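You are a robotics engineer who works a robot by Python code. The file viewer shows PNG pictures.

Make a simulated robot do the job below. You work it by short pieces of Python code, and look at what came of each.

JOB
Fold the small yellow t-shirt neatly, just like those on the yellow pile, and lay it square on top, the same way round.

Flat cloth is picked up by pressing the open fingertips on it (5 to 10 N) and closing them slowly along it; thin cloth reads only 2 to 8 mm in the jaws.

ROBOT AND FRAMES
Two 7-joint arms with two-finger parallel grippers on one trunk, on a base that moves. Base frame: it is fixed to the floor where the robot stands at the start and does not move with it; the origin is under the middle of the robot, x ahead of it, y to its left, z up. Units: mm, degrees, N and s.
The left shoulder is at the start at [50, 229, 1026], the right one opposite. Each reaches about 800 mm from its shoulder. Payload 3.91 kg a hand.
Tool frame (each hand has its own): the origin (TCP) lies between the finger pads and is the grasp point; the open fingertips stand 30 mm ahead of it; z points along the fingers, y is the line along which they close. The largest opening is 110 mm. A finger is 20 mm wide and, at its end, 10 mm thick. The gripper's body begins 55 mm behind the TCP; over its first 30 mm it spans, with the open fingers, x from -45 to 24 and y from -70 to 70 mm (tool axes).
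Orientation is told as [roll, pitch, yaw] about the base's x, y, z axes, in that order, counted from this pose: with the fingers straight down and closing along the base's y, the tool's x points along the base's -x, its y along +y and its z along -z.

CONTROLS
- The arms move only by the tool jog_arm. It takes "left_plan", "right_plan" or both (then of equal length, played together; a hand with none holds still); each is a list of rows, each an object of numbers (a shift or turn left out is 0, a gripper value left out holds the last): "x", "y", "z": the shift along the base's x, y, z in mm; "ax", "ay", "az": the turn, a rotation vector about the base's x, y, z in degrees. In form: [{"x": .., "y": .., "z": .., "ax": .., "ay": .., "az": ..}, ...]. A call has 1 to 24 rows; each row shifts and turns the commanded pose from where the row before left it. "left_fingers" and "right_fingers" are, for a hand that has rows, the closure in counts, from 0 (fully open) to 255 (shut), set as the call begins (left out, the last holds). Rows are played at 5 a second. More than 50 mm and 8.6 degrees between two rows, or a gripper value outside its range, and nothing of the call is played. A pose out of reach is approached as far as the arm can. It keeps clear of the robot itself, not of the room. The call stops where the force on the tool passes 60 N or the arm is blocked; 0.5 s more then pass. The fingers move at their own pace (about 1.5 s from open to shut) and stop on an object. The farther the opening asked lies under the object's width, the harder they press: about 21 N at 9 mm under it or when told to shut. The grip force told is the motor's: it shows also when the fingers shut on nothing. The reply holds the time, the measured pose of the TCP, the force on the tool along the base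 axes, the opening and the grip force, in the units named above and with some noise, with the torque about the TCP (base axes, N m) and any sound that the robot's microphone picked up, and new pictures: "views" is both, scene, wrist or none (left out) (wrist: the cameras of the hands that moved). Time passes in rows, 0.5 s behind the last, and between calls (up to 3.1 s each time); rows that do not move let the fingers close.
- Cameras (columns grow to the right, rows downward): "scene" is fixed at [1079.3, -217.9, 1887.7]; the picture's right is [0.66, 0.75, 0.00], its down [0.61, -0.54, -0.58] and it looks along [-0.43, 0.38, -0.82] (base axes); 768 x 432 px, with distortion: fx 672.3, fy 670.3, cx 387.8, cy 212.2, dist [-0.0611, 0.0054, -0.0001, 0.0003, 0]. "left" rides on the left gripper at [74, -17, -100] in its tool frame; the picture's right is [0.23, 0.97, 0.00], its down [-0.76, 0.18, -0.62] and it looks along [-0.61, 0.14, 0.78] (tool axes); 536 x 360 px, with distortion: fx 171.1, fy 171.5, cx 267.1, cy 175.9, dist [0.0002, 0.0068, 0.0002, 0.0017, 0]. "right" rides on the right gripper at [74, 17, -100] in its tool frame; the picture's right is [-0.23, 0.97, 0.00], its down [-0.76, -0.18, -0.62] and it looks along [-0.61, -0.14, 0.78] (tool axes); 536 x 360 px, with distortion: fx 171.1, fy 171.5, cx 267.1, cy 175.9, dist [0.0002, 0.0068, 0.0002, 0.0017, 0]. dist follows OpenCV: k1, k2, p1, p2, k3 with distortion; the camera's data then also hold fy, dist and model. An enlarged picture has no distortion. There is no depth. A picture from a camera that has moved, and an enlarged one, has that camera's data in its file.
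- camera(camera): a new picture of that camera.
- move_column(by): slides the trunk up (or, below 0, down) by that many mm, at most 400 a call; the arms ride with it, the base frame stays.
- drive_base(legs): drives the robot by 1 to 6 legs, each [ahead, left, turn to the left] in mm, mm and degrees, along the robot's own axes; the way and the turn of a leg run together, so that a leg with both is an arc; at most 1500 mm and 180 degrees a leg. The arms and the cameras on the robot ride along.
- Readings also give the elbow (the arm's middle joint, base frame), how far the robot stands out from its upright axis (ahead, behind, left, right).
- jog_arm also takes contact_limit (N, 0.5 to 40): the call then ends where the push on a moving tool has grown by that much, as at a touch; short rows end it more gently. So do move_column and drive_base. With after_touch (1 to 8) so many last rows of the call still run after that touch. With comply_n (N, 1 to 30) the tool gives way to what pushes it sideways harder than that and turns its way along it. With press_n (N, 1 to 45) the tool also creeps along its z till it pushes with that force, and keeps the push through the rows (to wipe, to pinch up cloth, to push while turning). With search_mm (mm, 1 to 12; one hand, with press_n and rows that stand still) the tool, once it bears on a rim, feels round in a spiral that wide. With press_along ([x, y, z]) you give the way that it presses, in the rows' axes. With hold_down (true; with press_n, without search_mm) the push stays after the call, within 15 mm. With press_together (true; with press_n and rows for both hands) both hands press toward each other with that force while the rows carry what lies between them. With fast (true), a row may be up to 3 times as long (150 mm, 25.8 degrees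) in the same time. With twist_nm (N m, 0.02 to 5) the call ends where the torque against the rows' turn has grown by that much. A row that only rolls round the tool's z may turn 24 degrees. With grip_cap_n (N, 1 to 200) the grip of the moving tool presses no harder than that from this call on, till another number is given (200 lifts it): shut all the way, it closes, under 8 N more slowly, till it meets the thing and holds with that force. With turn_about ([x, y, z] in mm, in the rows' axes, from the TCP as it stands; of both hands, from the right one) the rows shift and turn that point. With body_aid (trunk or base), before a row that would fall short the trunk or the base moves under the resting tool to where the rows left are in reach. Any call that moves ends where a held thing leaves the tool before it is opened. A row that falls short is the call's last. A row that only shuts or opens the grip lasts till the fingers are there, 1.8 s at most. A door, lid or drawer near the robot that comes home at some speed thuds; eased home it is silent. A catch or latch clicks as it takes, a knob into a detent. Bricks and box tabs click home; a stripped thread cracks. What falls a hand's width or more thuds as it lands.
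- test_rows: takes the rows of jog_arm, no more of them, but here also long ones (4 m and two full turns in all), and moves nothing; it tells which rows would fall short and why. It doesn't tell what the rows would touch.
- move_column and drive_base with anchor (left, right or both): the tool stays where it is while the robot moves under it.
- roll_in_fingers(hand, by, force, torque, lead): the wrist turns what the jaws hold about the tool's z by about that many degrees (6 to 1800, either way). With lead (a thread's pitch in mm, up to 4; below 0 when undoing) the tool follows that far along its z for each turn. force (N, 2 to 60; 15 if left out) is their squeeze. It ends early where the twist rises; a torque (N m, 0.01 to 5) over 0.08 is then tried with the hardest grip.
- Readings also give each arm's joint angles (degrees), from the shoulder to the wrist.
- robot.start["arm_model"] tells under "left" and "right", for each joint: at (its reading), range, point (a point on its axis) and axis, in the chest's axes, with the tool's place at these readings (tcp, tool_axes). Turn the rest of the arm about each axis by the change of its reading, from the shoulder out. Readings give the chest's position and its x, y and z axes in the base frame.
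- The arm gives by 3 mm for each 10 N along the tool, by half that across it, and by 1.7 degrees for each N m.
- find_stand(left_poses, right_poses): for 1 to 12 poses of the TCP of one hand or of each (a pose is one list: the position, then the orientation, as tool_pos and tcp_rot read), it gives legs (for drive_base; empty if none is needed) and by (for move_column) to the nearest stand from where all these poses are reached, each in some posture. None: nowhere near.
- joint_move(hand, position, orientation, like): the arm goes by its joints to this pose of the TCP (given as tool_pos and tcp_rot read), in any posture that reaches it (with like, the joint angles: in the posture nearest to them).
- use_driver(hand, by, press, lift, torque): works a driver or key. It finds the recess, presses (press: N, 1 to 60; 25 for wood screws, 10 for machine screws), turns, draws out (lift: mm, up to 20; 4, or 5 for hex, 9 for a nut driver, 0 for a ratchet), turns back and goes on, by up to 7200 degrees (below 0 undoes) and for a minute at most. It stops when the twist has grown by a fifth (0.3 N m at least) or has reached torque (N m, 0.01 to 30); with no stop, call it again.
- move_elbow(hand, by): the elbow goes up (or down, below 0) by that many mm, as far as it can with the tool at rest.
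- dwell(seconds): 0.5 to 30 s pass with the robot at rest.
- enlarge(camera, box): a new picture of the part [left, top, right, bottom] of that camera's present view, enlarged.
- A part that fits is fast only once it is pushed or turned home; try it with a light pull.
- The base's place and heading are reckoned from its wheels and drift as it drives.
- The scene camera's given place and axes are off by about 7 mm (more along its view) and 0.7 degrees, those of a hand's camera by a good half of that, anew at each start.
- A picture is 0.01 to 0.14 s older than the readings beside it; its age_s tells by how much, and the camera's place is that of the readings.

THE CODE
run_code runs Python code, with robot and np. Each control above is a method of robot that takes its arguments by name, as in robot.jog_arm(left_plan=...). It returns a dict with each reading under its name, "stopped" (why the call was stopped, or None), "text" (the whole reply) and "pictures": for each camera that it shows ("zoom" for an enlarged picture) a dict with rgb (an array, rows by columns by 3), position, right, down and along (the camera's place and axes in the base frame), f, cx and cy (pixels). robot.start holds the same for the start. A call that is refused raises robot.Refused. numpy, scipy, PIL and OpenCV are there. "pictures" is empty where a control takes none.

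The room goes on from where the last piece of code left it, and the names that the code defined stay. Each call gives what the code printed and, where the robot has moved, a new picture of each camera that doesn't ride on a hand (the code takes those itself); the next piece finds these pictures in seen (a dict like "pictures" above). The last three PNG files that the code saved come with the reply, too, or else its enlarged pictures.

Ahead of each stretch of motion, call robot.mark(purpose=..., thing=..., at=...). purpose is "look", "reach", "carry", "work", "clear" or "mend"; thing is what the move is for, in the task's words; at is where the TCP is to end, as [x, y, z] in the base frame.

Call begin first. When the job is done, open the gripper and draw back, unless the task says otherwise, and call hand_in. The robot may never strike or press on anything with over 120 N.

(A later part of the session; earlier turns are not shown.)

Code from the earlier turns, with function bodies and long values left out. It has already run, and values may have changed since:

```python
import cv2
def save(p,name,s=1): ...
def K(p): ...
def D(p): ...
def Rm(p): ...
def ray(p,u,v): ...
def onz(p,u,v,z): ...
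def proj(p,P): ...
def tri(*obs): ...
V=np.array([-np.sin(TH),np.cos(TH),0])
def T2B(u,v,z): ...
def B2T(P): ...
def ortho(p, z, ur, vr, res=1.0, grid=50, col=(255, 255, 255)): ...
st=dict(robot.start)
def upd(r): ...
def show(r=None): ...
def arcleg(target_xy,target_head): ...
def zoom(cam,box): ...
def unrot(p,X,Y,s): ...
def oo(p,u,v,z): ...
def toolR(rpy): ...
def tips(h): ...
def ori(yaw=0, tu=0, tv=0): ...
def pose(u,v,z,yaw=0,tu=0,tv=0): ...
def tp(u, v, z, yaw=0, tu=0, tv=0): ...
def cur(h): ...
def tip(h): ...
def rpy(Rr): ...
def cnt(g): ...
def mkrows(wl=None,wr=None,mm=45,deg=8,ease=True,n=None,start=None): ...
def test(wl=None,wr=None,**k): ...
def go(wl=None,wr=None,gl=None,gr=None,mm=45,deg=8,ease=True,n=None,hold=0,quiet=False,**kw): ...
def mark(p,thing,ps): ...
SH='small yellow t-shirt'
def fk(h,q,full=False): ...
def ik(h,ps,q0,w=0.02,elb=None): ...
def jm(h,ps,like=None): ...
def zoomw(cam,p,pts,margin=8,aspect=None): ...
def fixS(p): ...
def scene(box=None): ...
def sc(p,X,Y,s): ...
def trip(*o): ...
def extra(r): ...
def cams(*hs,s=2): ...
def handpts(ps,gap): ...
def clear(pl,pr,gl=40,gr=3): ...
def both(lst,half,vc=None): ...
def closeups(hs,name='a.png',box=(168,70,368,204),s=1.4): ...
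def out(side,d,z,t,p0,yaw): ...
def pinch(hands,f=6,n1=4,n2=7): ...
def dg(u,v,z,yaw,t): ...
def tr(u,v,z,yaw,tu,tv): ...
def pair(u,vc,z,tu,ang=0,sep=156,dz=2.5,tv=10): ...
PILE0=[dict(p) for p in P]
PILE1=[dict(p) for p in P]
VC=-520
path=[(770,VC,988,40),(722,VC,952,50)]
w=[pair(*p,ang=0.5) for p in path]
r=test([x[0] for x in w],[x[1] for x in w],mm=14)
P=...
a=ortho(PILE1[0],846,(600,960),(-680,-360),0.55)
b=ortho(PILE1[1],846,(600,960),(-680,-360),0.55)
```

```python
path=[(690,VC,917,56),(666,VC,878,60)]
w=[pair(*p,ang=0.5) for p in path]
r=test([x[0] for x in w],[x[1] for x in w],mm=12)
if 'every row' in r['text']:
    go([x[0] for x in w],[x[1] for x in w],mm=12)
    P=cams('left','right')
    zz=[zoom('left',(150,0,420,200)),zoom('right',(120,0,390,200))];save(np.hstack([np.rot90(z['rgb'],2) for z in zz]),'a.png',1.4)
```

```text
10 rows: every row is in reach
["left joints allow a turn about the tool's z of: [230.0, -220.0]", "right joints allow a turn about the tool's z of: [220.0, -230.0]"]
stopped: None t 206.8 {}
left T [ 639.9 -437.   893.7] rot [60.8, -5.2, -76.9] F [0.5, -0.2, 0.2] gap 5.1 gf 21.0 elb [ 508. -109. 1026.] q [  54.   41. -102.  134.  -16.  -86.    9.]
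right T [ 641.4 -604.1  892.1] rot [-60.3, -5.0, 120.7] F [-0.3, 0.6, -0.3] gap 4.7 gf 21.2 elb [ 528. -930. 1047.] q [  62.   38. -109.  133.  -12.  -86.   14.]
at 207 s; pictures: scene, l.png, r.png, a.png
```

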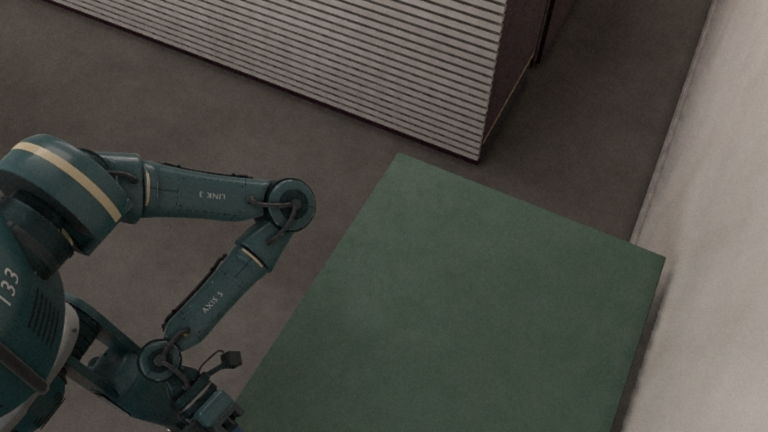

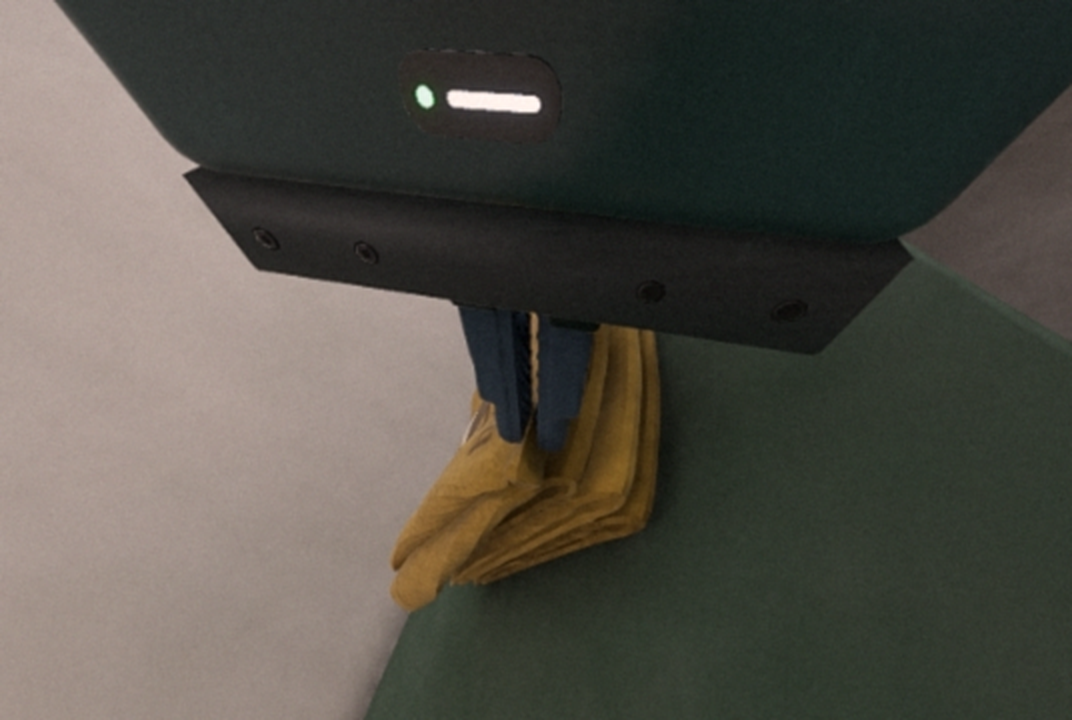

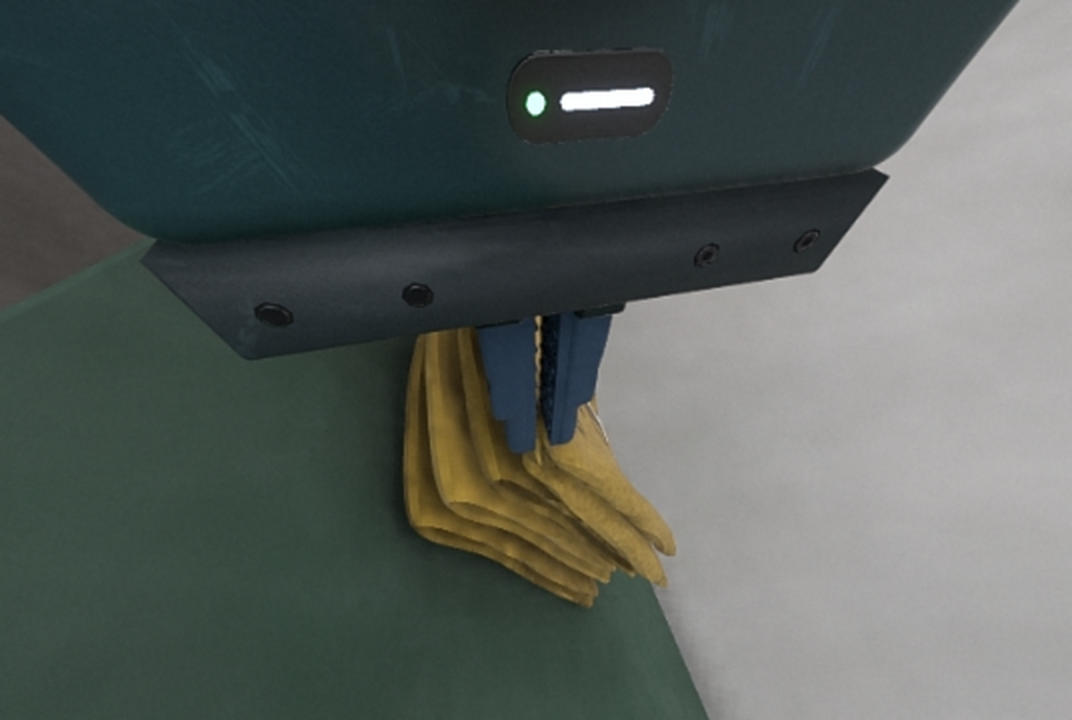

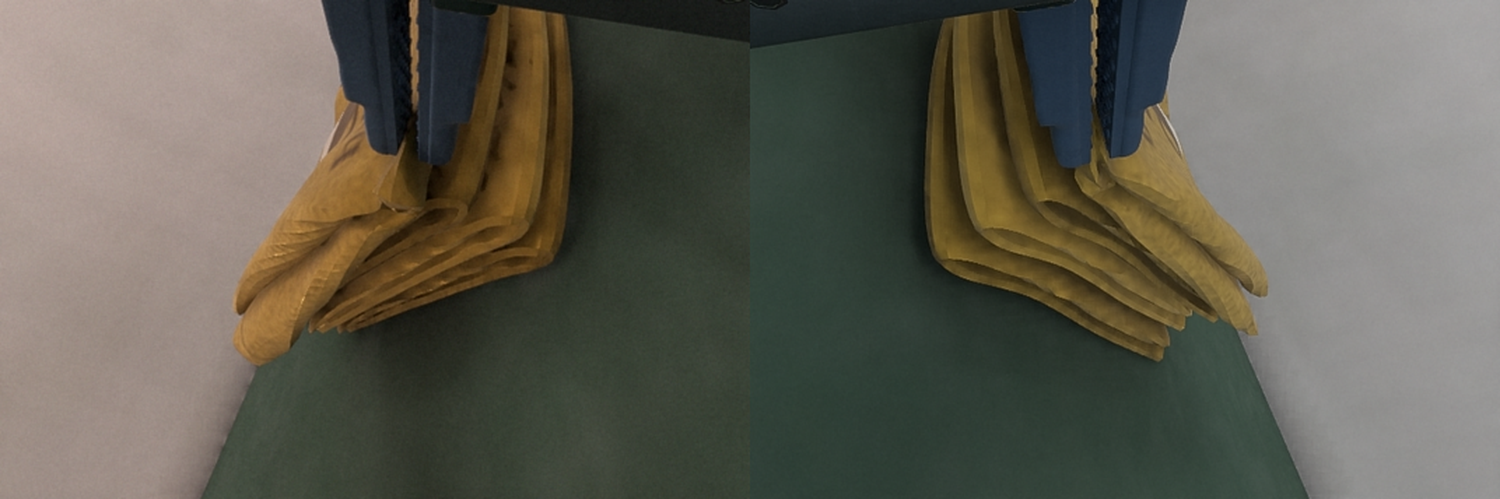

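```python
LAY=[dict(p) for p in P]
for p in P: print(B2T(np.array(p['position'])).round())
print('top R fold corner',trip(unrot(P[1],496,479,2),unrot(PILE1[1],40,712,2),unrot(PILE0[1],433,716,2)))
print('top L fold corner',trip(unrot(P[0],575,486,2),unrot(PILE1[0],1007,698,2)))
def onv(o,v):
    a,d=ray(*o);t=(v-a@V)/(d@V);return B2T(a+t*d).round(1)
for nm,o,vs in [('R top fold',unrot(P[1],496,479,2),(-608,-613,-618)),('R 2nd fold',unrot(P[1],445,500,2),(-613,-618,-623)),('R 3rd fold',unrot(P[1],413,527,2),(-613,-618,-623)),('R hem corner',unrot(P[1],666,585,2),(-613,-618,-623)),('R shoulder',unrot(P[1],675,553,2),(-608,-613,-618)),('R pile top shoulder',unrot(P[1],634,575,2),(-608,-613,-618)),
   ('L top fold',unrot(P[0],575,486,2),(-430,-435,-440)),('L 2nd fold',unrot(P[0],627,497,2),(-425,-430,-435)),('L 3rd fold',unrot(P[0],645,528,2),(-420,-425,-430)),('L hem',unrot(P[0],408,610,2),(-410,-415,-420)),('L shoulder',unrot(P[0],392,562,2),(-420,-425,-430))]:
    print(nm,[onv(o,v).tolist() for v in vs])
print(tip('left'),tip('right'))
```

```text
[ 556. -348.  921.]
[ 559. -696.  920.]
top R fold corner (array([ 664.6, -612.8,  852.5]), array([4.4, 3.6, 2.7]))
top L fold corner (array([ 670.5, -429.9,  852.8]), array([4.9, 4.9]))
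R top fold [[678.3, -608.0, 844.4], [671.5, -613.0, 848.7], [664.7, -618.0, 853.0]]
R 2nd fold [[666.3, -613.0, 824.7], [659.8, -618.0, 830.5], [653.3, -623.0, 836.2]]
R 3rd fold [[671.6, -613.0, 800.7], [664.8, -618.0, 807.9], [658.0, -623.0, 815.1]]
R hem corner [[947.6, -613.0, 843.8], [924.1, -618.0, 848.4], [900.7, -623.0, 853.0]]
R shoulder [[888.8, -608.0, 873.3], [870.0, -613.0, 876.0], [851.3, -618.0, 878.6]]
R pile top shoulder [[897.1, -608.0, 831.4], [877.9, -613.0, 836.4], [858.6, -618.0, 841.5]]
L top fold [[678.4, -430.0, 847.0], [685.8, -435.0, 842.5], [693.2, -440.0, 837.9]]
L 2nd fold [[659.3, -425.0, 833.1], [666.0, -430.0, 827.4], [672.7, -435.0, 821.7]]
L 3rd fold [[664.9, -420.0, 818.0], [672.4, -425.0, 810.9], [680.0, -430.0, 803.7]]
L hem [[968.5, -410.0, 832.6], [1001.6, -415.0, 825.5], [1034.7, -420.0, 818.4]]
L shoulder [[878.6, -420.0, 879.3], [900.9, -425.0, 876.4], [923.2, -430.0, 873.5]]
[ 665.60444911 -442.03284747  879.1244453 ] [ 666.85259954 -598.60702215  877.29280104]
at 207 s; pictures: none, as the robot has not moved
```

```python
w0=pair(661,VC,875,60,0.5)
ret=[pair(645,VC,880,60,0.5),pair(622,VC,896,57,0.5,sep=170),pair(615,VC,950,35,0.5,sep=230),pair(680,VC,1010,5,0.5,sep=260)]
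r=test([w0[0]]+[x[0] for x in ret],[w0[1]]+[x[1] for x in ret],mm=25)
if 'every row' in r['text']:
    go([w0[0]],[w0[1]],n=1,quiet=True)
    mark('clear',SH,ret[-1][1])
    r=upd(robot.jog_arm(left_plan=[{'x':0}]*2,right_plan=[{'x':0}]*2,left_fingers=cnt(20),right_fingers=cnt(20)));show(r)
    P=cams('left','right')
    zz=[zoom('left',(150,0,420,200)),zoom('right',(120,0,390,200))];save(np.hstack([np.rot90(z['rgb'],2) for z in zz]),'a.png',1.4)
```

```text
11 rows: left hand would fall short: row 4, 5, 6, 7 (row 4: joint 4 at its end (1 is at the shoulder); short by 21.0 mm and 7.0 degrees; another posture of the arm reaches the last pose; with body_aid the robot looks for a place from which the rows are in reach)
right hand would fall short: row 4, 5, 6 (row 4: joint 4 at its end (1 is at the shoulder); short by 16.0 mm and 5.0 degrees; another posture of the arm reaches the last pose; with body_aid the robot looks for a place from which the rows are in reach)
at 207 s; pictures: scene
```

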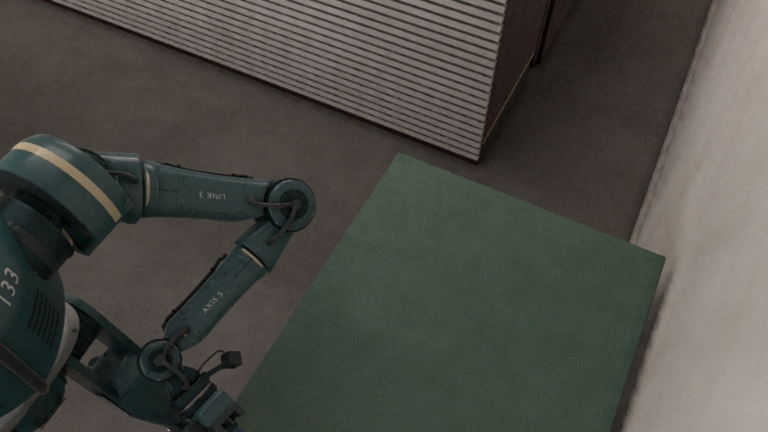

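```python
print(B2T(np.array(st['chest position'])),st['trunk travel left (down, up)'])
ret=[pair(646,VC,878,60,0.5),pair(632,VC,884,50,0.5,sep=166),pair(632,VC,915,25,0.5,sep=210),pair(720,VC,990,2,0.5,sep=250)]
r=test([w0[0]]+[x[0] for x in ret],[w0[1]]+[x[1] for x in ret],mm=25)
qL=np.array(st['left_joint angles'])
for x in [w0]+ret:
    qL,e,el=ik('left',x[0],qL);print(qL.round(),round(e,1))
```

```text
[ 257.00240396 -525.12723635 1173.1       ] [-394.0, 109.0]
12 rows: every row is in reach
[  54.   41. -103.  135.  -16.  -86.    9.] 0.1
[  53.   41. -104.  137.  -18.  -89.    9.] 0.1
[ 56.  43. -99. 141.  -1. -89.   7.] 0.1
[ 67.  48. -81. 139.  49. -85.  -3.] 0.1
[ 79.  40. -69. 104.  88. -95. -28.] 0.0
at 207 s; pictures: scene
```

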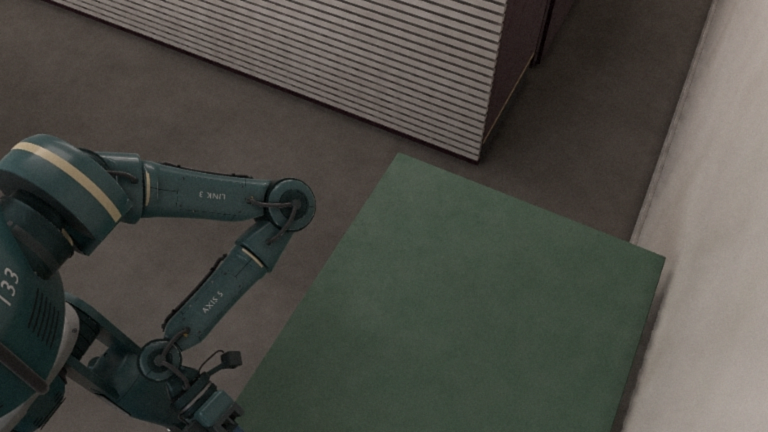

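```python
w0=pair(661,VC,874,60,0.5)
go([w0[0]],[w0[1]],n=1,quiet=True)
mark('clear',SH,ret[-1][1])
r=upd(robot.jog_arm(left_plan=[{'x':0}]*2,right_plan=[{'x':0}]*2,left_fingers=cnt(26),right_fingers=cnt(26)));show(r)
P=cams('left','right')
zz=[zoom('left',(150,0,420,200)),zoom('right',(120,0,390,200))];save(np.hstack([np.rot90(z['rgb'],2) for z in zz]),'a.png',1.4)
```

```text
["left joints allow a turn about the tool's z of: [230.0, -220.0]", "right joints allow a turn about the tool's z of: [220.0, -230.0]"]
stopped: None t 208.4 {}
left T [ 634.4 -436.9  890.1] rot [60.5, -4.8, -76.9] F [0.1, 0.4, -0.3] gap 26.2 gf 0.0 elb [ 507. -109. 1023.] q [  54.   41. -103.  134.  -16.  -86.    9.]
right T [ 636.2 -603.   887.3] rot [-60.7, -5.2, 120.2] F [0.1, 0.3, -0.3] gap 25.7 gf 0.1 elb [ 527. -927. 1041.] q [  61.   37. -110.  133.  -14.  -87.   15.]
at 208 s; pictures: scene, l.png, r.png, a.png
```

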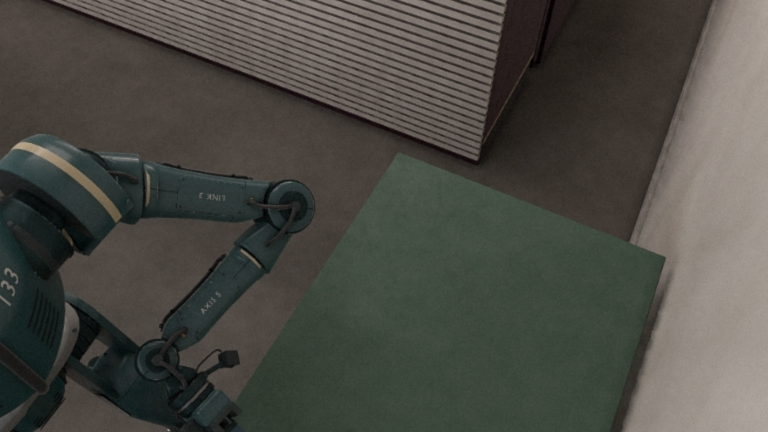

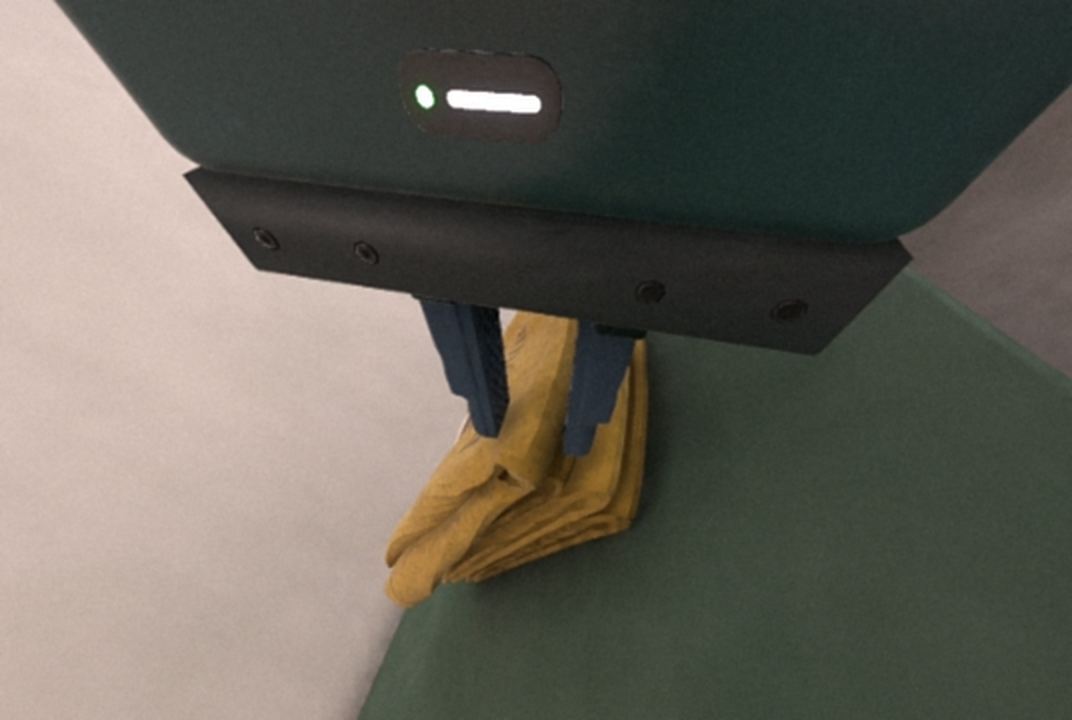

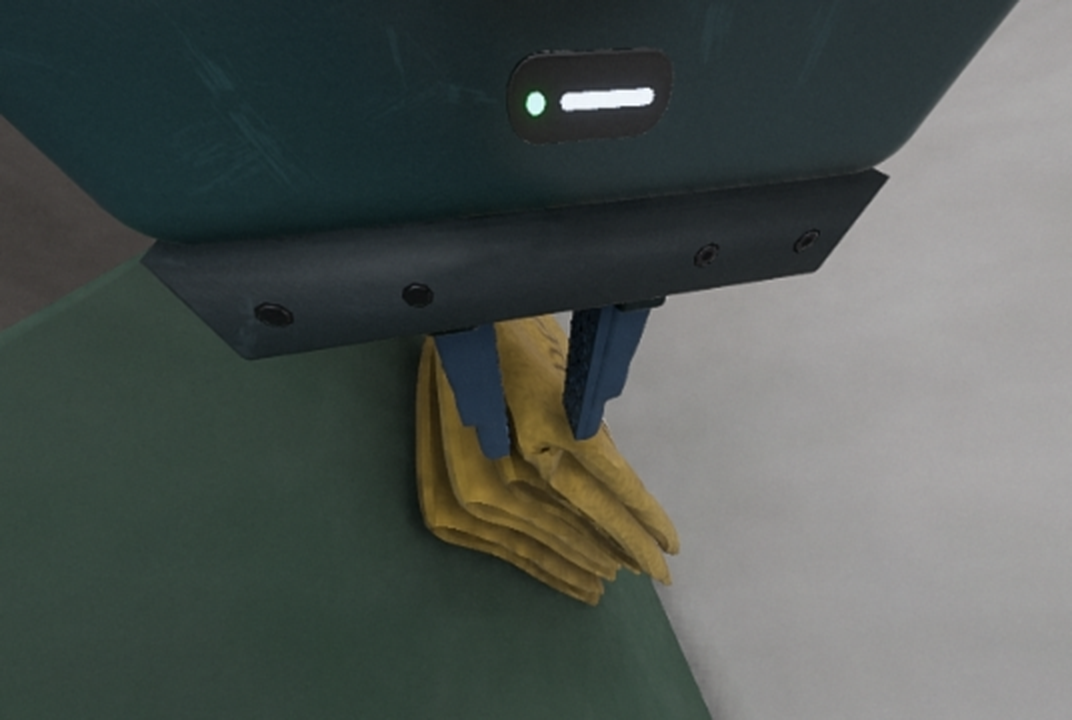

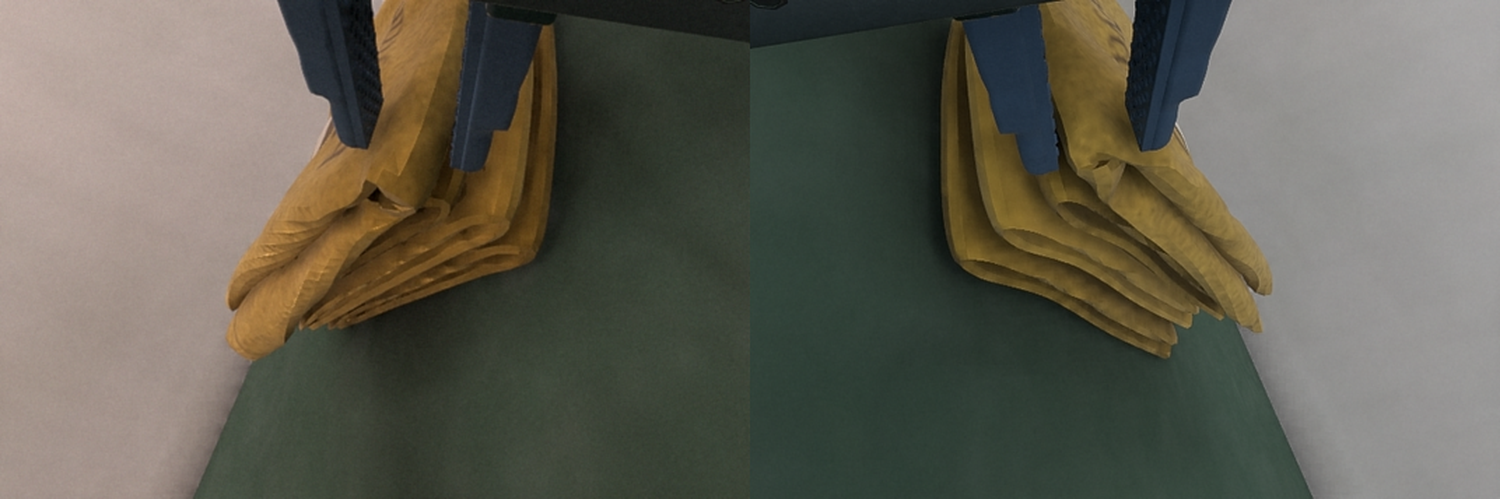

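```python
ret=[pair(646,VC,879,60,0.5),pair(633,VC,888,49,0.5,sep=166),pair(640,VC,930,24,0.5,sep=200),pair(755,VC,1060,2,0.5,sep=210)]
r=test([x[0] for x in ret],[x[1] for x in ret],mm=35)
if 'every row' in r['text']:
    mark('clear',SH,ret[-1][1])
    go([x[0] for x in ret],[x[1] for x in ret],gl=110,gr=110,mm=35)
    P=cams('left','right')
    zz=[zoom('left',(150,0,390,170)),zoom('right',(150,0,390,170))];save(np.hstack([np.rot90(z['rgb'],2) for z in zz]),'a.png',1.4)
```

```text
12 rows: every row is in reach
["left joints allow a turn about the tool's z of: [140.0, -200.0]", "right joints allow a turn about the tool's z of: [200.0, -140.0]"]
stopped: None t 211.8 {}
left T [ 753.8 -409.5 1090.5] rot [2.0, -9.9, -68.7] F [-0.1, -0.1, -0.5] gap 110.0 gf 0.2 elb [ 582. -148. 1173.] q [  88.   32.  -68.   91.   92. -101.  -31.]
right T [ 754.6 -630.  1087.9] rot [-2.2, -10.0, 112.6] F [0.0, 0.2, -0.1] gap 109.8 gf 0.0 elb [ 580. -898. 1192.] q [ 92.  31. -75.  89.  95. -96. -32.]
at 212 s; pictures: scene, l.png, r.png, a.png
```

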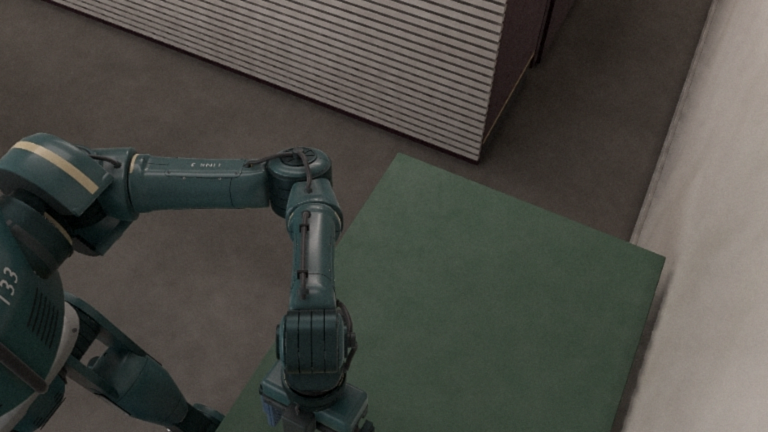

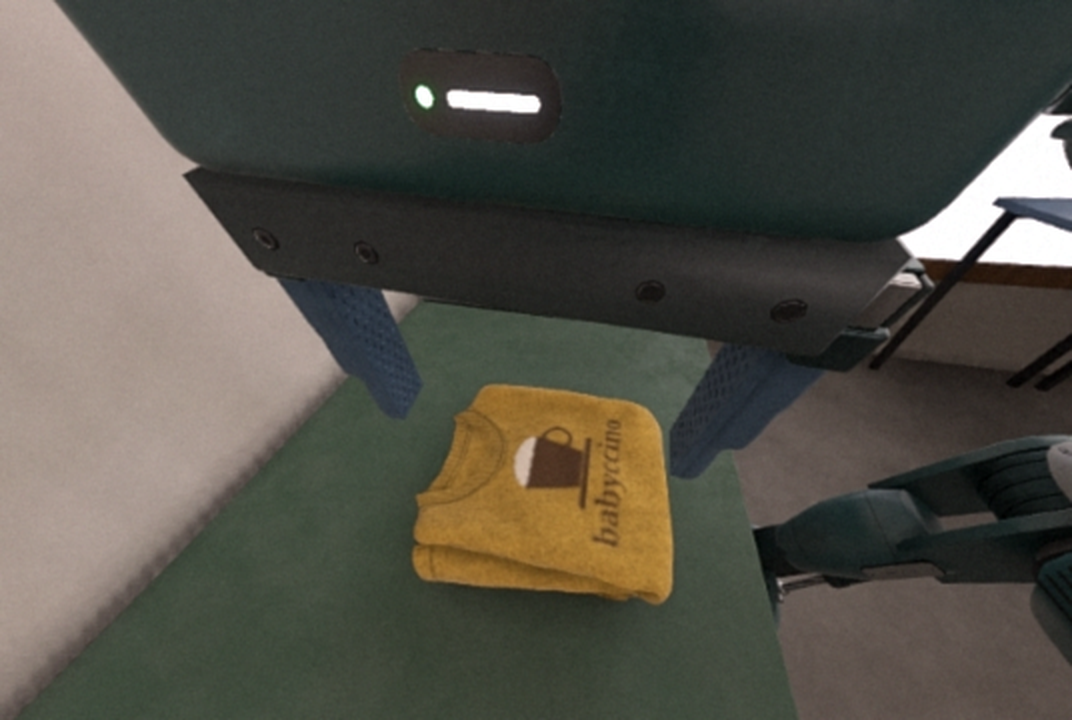

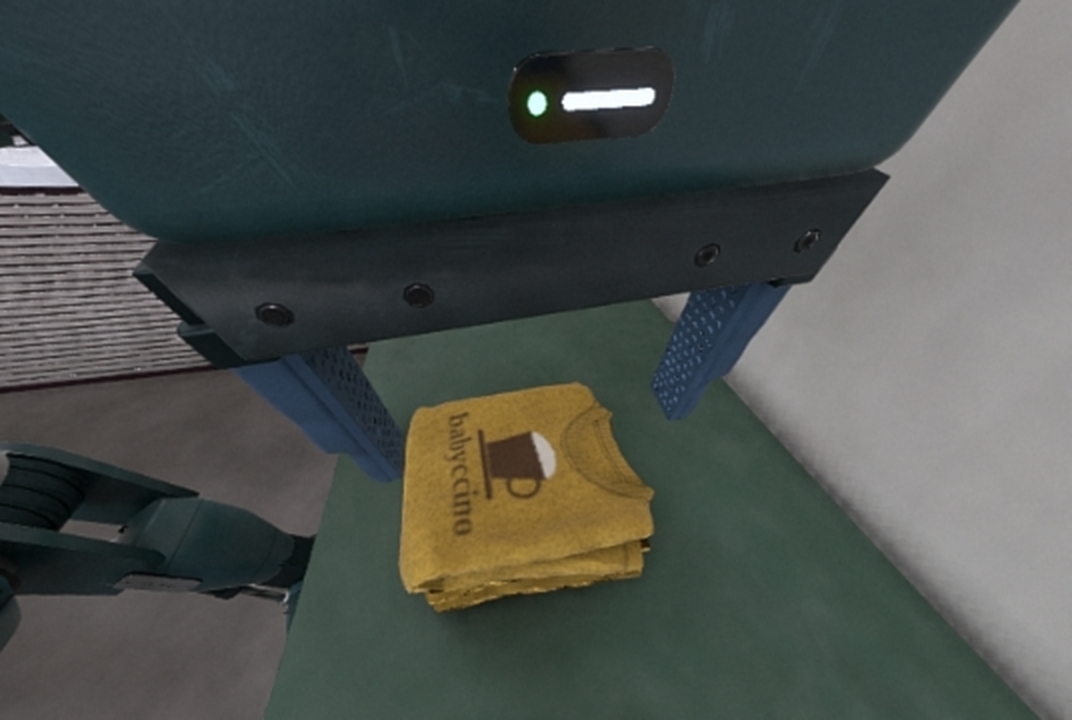

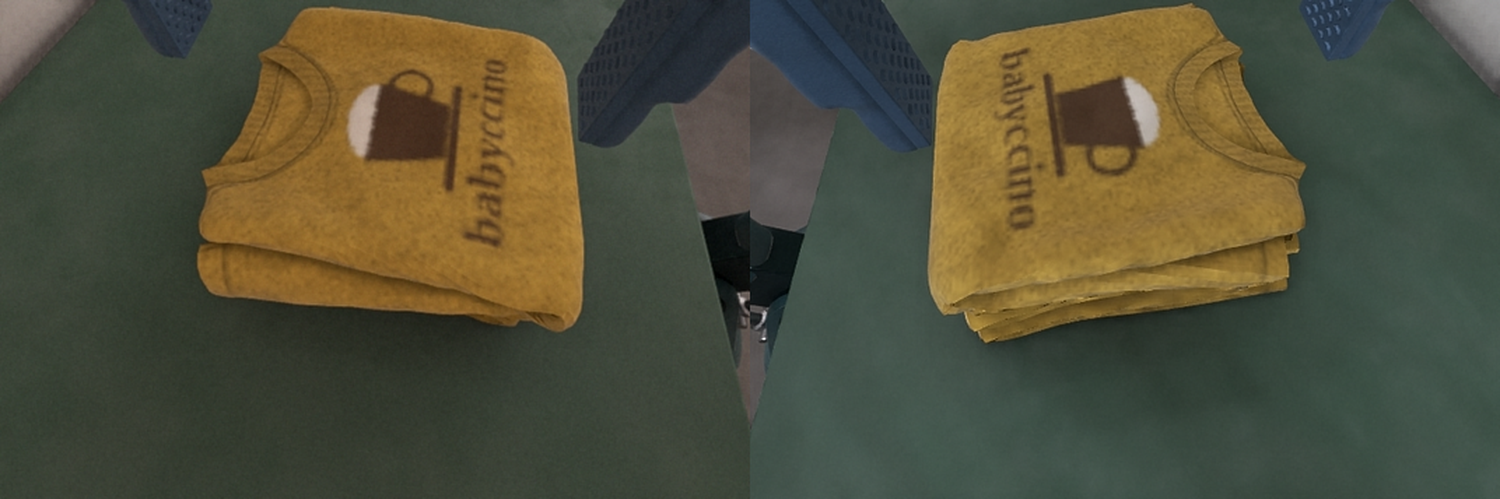

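```python
FIN=[dict(p) for p in P];ZF=zz
print('foam top',trip(sc(zz[0],0,0,1)) if 0 else '')
for nm,l,r_ in [('collar tip L',(417,495),(600,407)),('collar tip R',(456,417),(654,491)),('saucer L',(584,507),(481,430)),('saucer R',(589,439),(490,497)),('foam',(515,462),(556,461))]:
    print(nm,trip(unrot(P[0],*l,2),unrot(P[1],*r_,2)))
def outl(im):
    im=im.copy();pts=np.array([(661,-432),(861,-429),(885,-469),(872,-520),(885,-570),(861,-613),(661,-615)])
    q=np.c_[(-360-pts[:,1])/0.55,(960-pts[:,0])/0.55].round().astype(np.int32);cv2.polylines(im,[q],True,(0,255,255),1);return im
for z,nm in ((880,'a.png'),(858,'b.png')):
    save(np.hstack([outl(ortho(p,z,(600,960),(-680,-360),0.55)) for p in zz]),nm,1)
```

```text
foam top 
collar tip L (array([ 877.1, -457.7,  858.6]), array([6.8, 6.8]))
collar tip R (array([ 891.8, -569.7,  845.3]), array([1.7, 1.7]))
saucer L (array([ 723.9, -476.8,  873.3]), array([0.4, 0.4]))
saucer R (array([ 726.7, -555.3,  871.4]), array([1.2, 1.2]))
foam (array([ 800.5, -519.6,  853.8]), array([1.7, 1.7]))
at 212 s; pictures: a.png, b.png
```

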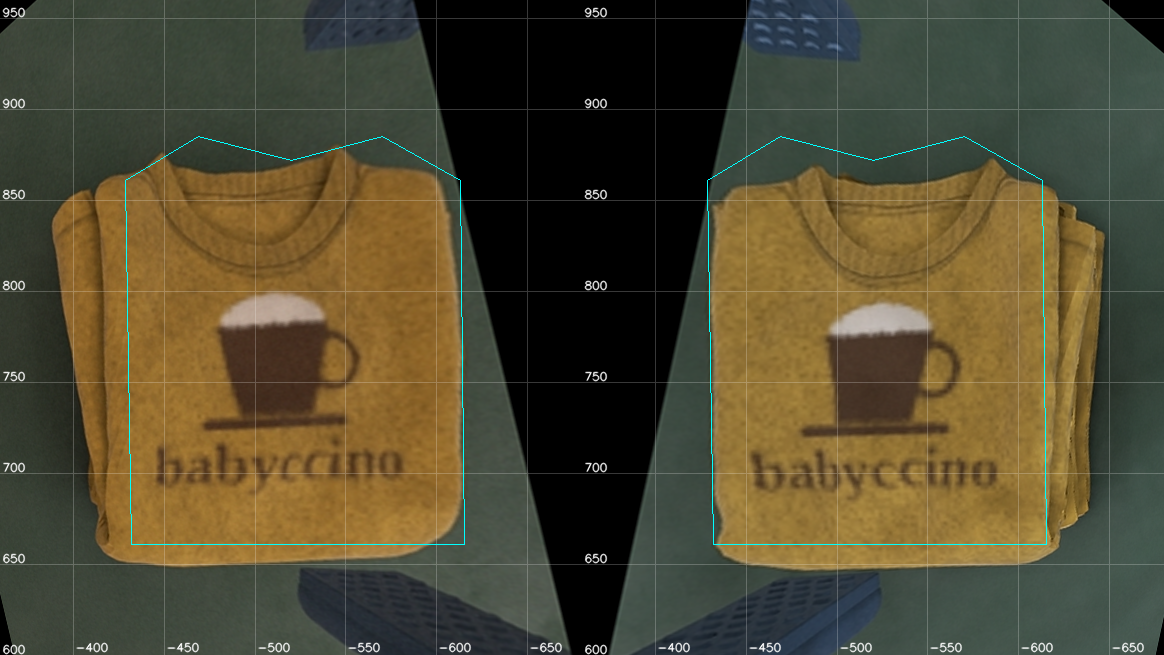

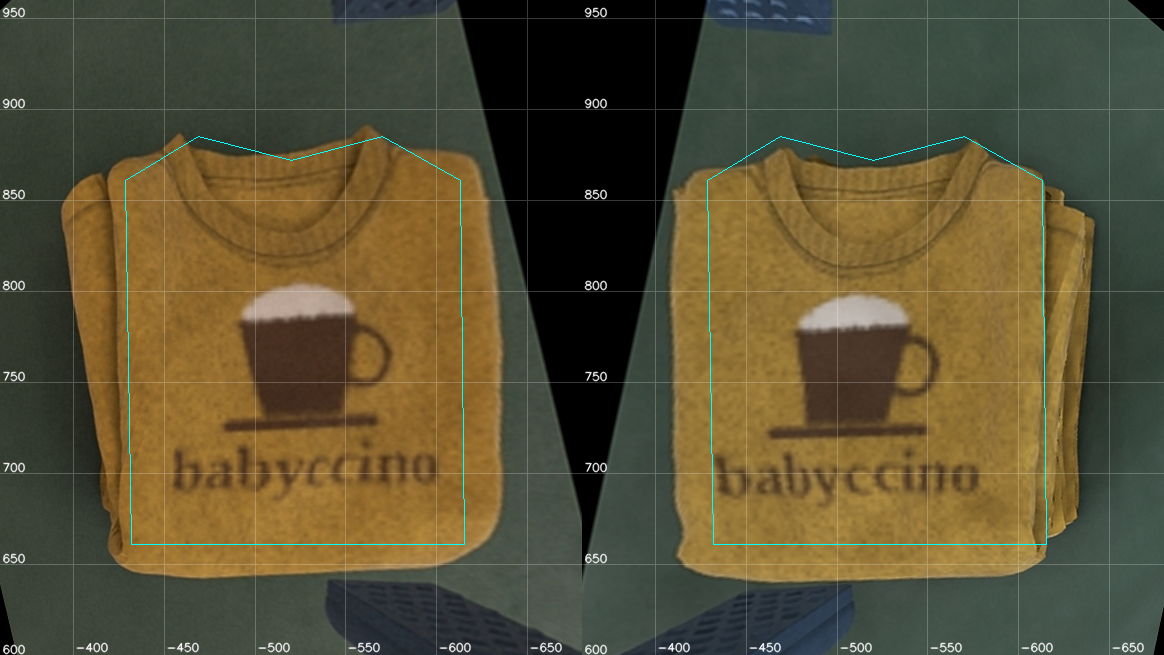

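```python
for p in FIN: print(B2T(np.array(p['position'])).round())
print('R hem corner',trip(unrot(LAY[1],666,585,2),unrot(ZF[1],1289-750,276,1.4)))
print('R shoulder',trip(unrot(LAY[1],675,553,2),unrot(ZF[1],1305-750,226,1.4)))
print('R pile shoulder',trip(unrot(LAY[1],634,575,2),unrot(ZF[1],1298-750,249,1.4)))
print('L hem',trip(unrot(LAY[0],405,608,2),unrot(ZF[0],207,290,1.4)))
print('L shoulder',trip(unrot(LAY[0],392,566,2),unrot(ZF[0],203,236,1.4)))
zl_=zoom('left',(190,40,340,120));zr_=zoom('right',(195,40,345,120))
save(np.rot90(zl_['rgb'],2),'a.png',2);save(np.rot90(zr_['rgb'],2),'b.png',2)
```

```text
[ 733. -320. 1176.]
[ 735. -721. 1173.]
R hem corner (array([ 840.9, -636.6,  864.5]), array([0.8, 0.8]))
R shoulder (array([ 856.5, -617.7,  877.7]), array([1.1, 1.1]))
R pile shoulder (array([ 861.3, -617.6,  840.7]), array([0.3, 0.3]))
L hem (array([ 848.4, -393. ,  861. ]), array([0.8, 0.8]))
L shoulder (array([ 856.2, -413.1,  880.9]), array([0.3, 0.3]))
at 212 s; pictures: a.png, b.png
```

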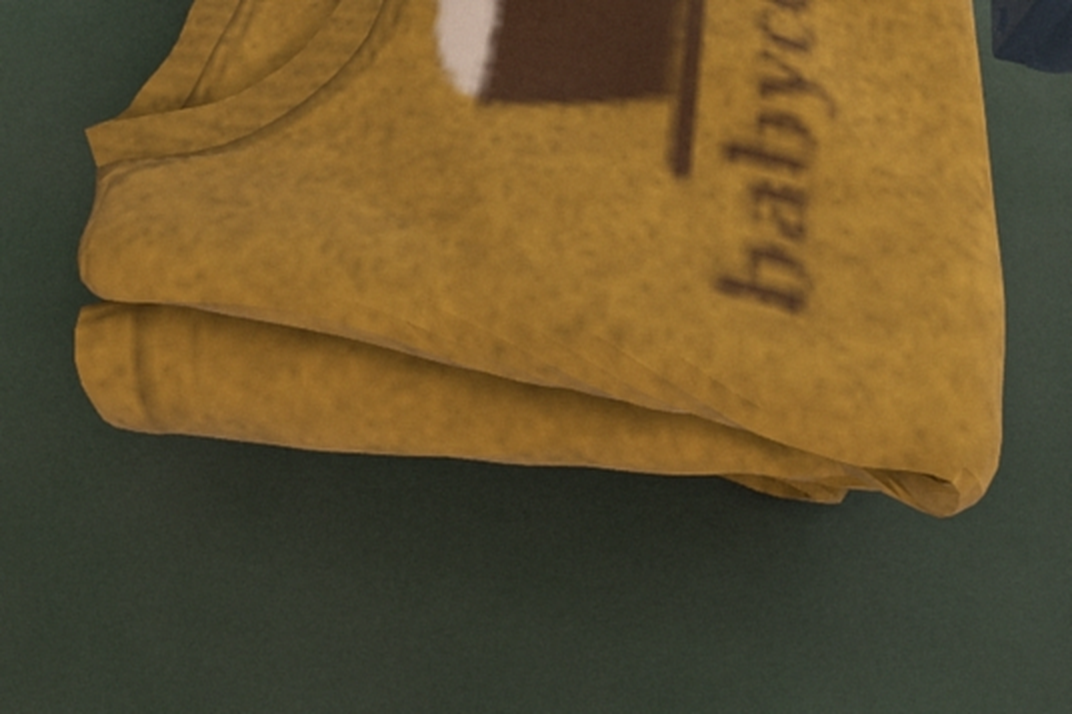

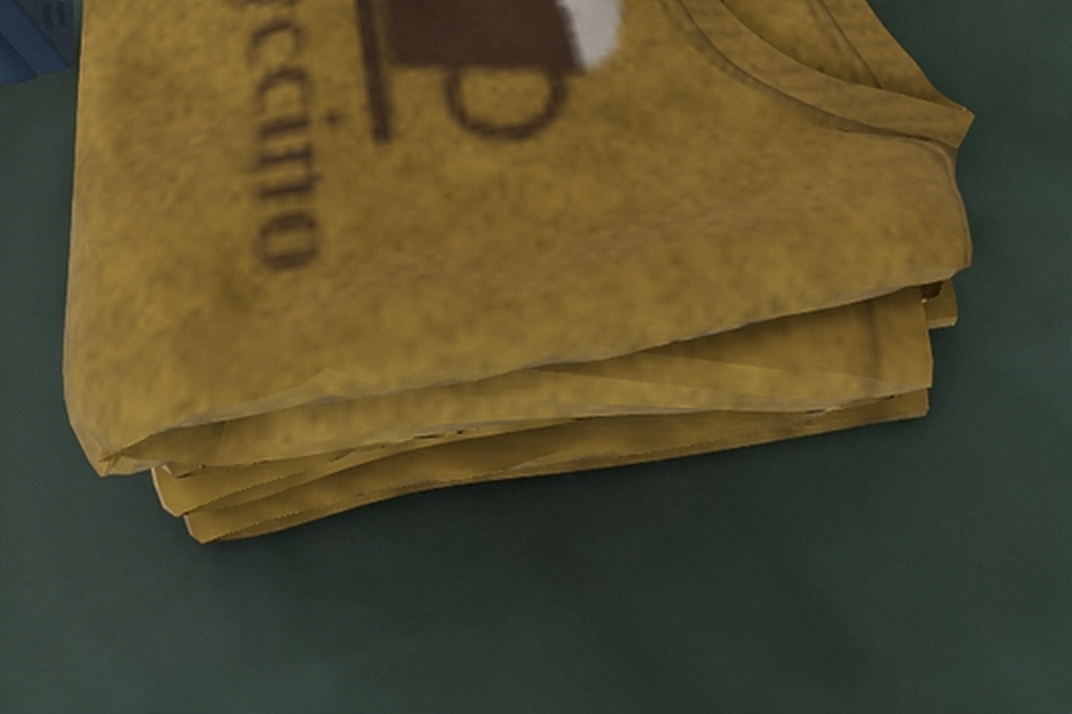

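```python
wl=[tp(795,-378,930,-90,0,-14),tp(805,-377,836,-90,0,-15)]
wr=[tp(785,-655,930,90,0,14),tp(792,-652,836,90,0,15)]
pl=[tp(805,-393,837,-90,0,-15),tp(805,-417,853,-90,0,-15)]
pr=[tp(792,-639,838,90,0,15),tp(792,-617,854,90,0,15)]
r=test(wl+pl,wr+pr,mm=25)
if 'every row' in r['text']:
    mark('mend',SH,pr[-1])
    go(wl,wr,gl=58,gr=58,mm=35)
    P=cams('left','right')
    zz=[zoom('left',(130,20,400,200)),zoom('right',(135,20,405,200))];save(np.hstack([np.rot90(z['rgb'],2) for z in zz]),'a.png',1.4)
```

```text
13 rows: every row is in reach
["left joints allow a turn about the tool's z of: [120.0, -220.0]", "right joints allow a turn about the tool's z of: [220.0, -120.0]"]
stopped: None t 214.4 {}
left T [ 804.8 -368.8  865.4] rot [-0.3, -14.9, -68.6] F [0.2, -0.1, -0.1] gap 57.7 gf 0.1 elb [ 561. -147. 1071.] q [ 67.  33. -74.  73.  83. -78. -53.]
right T [ 792.5 -659.7  865.1] rot [0.2, -14.8, 111.4] F [0.0, 0.2, 0.1] gap 57.6 gf 0.1 elb [ 565. -901. 1086.] q [ 71.  31. -82.  76.  86. -74. -48.]
at 214 s; pictures: scene, l.png, r.png, a.png
```

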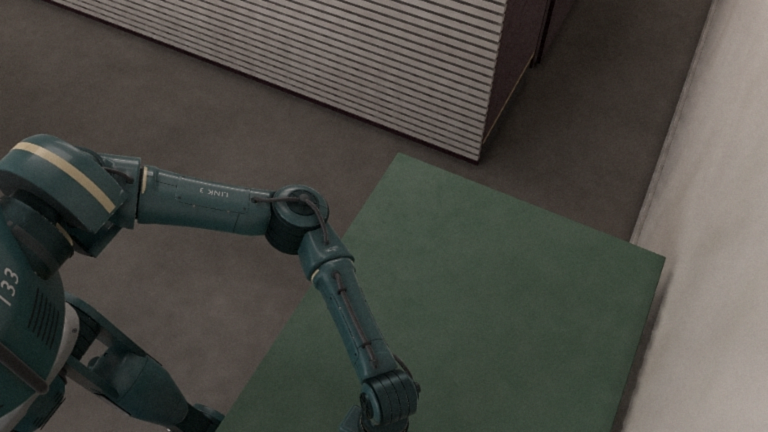

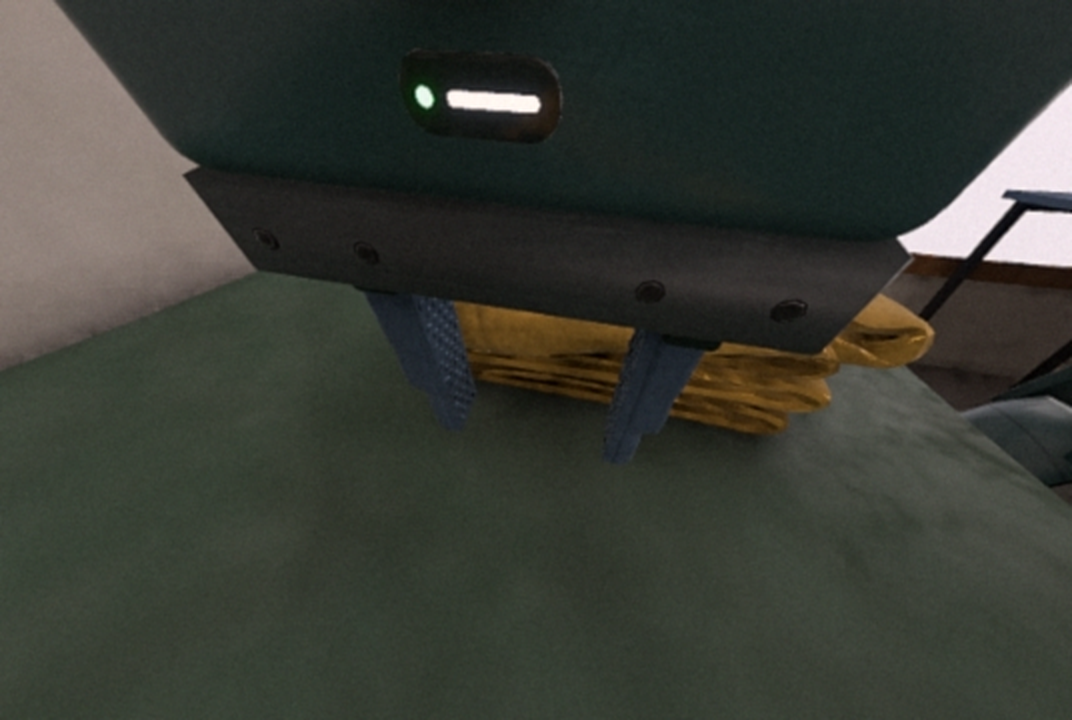

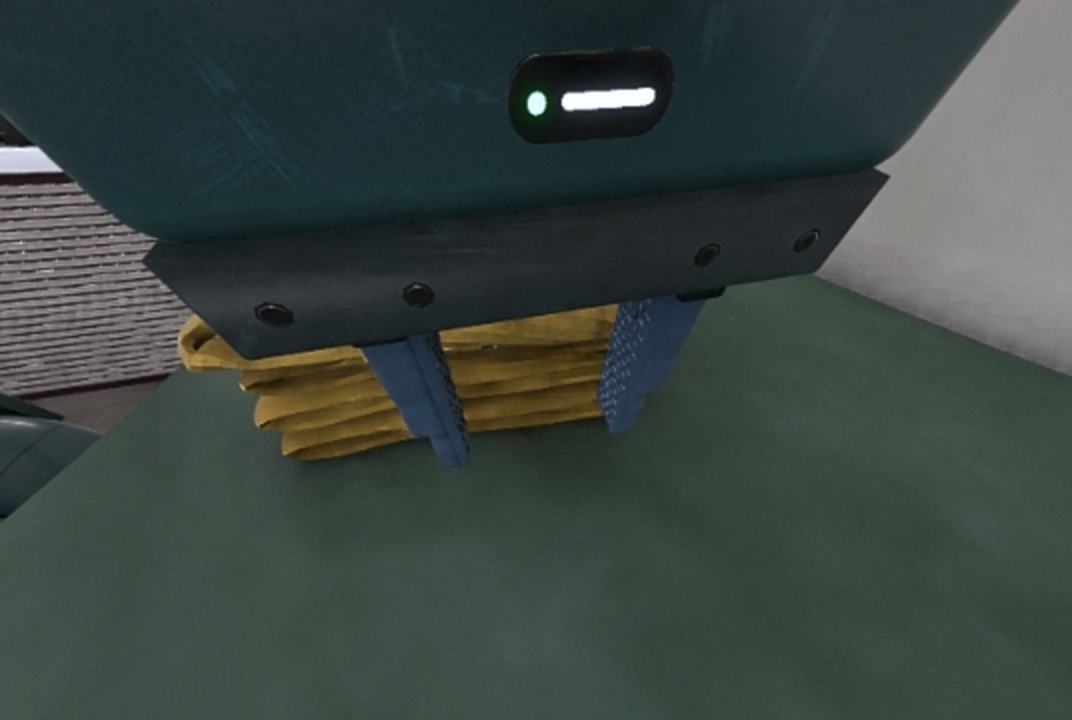

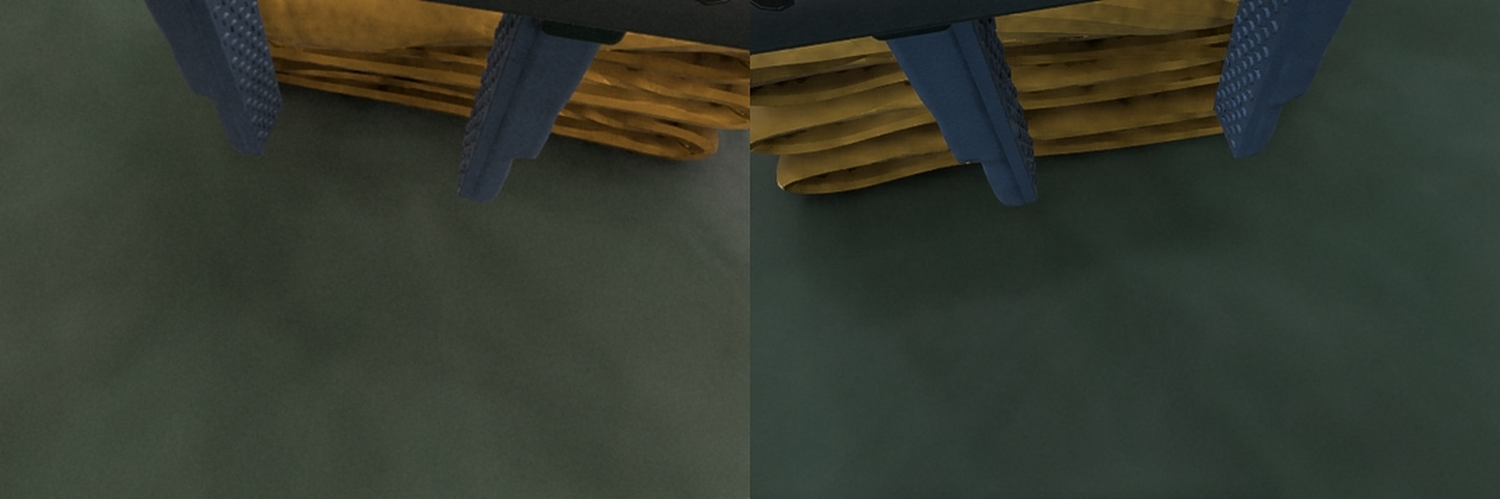

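```python
SIDE=[dict(p) for p in P]
for nm,o,vs in [('R my fold',unrot(P[1],179,345,2),(-615,-620)),('R top fold',unrot(P[1],241,383,2),(-613,-618)),('R 2nd fold',unrot(P[1],254,417,2),(-618,-623)),('R 3rd',unrot(P[1],282,448,2),(-618,-623)),
  ('L my fold',unrot(P[0],933,335,2),(-415,-420)),('L top fold',unrot(P[0],838,365,2),(-428,-433)),('L 2nd',unrot(P[0],830,397,2),(-422,-427)),('L 3rd',unrot(P[0],788,422,2),(-420,-425))]:
    print(nm,[onv(o,v).tolist() for v in vs])
mark('work',SH,pr[-1])
go(pl,pr,mm=6)
P=cams('left','right')
zz=[zoom('left',(130,80,400,260)),zoom('right',(135,80,405,260))];save(np.hstack([np.rot90(z['rgb'],2) for z in zz]),'a.png',1.4)
```

```text
R my fold [[658.7, -615.0, 876.3], [662.8, -620.0, 878.7]]
R top fold [[667.4, -613.0, 853.2], [671.2, -618.0, 856.3]]
R 2nd fold [[666.4, -618.0, 837.2], [670.3, -623.0, 841.0]]
R 3rd [[667.8, -618.0, 815.0], [671.7, -623.0, 819.6]]
L my fold [[661.8, -415.0, 884.0], [657.4, -420.0, 881.9]]
L top fold [[674.2, -428.0, 857.7], [670.5, -433.0, 855.0]]
L 2nd [[672.5, -422.0, 843.5], [668.7, -427.0, 840.2]]
L 3rd [[683.1, -420.0, 825.5], [679.6, -425.0, 821.5]]
["left joints allow a turn about the tool's z of: [120.0, -220.0]", "right joints allow a turn about the tool's z of: [210.0, -120.0]"]
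stopped: None t 216.7 {}
left T [ 805.5 -406.7  881.7] rot [0.1, -14.7, -68.1] F [-1.3, 5.0, 0.0] gap 57.8 gf 0.4 elb [ 573. -168. 1075.] q [ 68.  28. -74.  74.  81. -79. -47.]
right T [ 793.  -627.4  884.4] rot [-0.2, -14.9, 110.7] F [1.6, -4.6, 2.6] gap 57.6 gf 0.1 elb [ 576. -884. 1095.] q [ 73.  28. -83.  76.  86. -75. -44.]
at 219 s; pictures: scene, l.png, r.png, a.png
```

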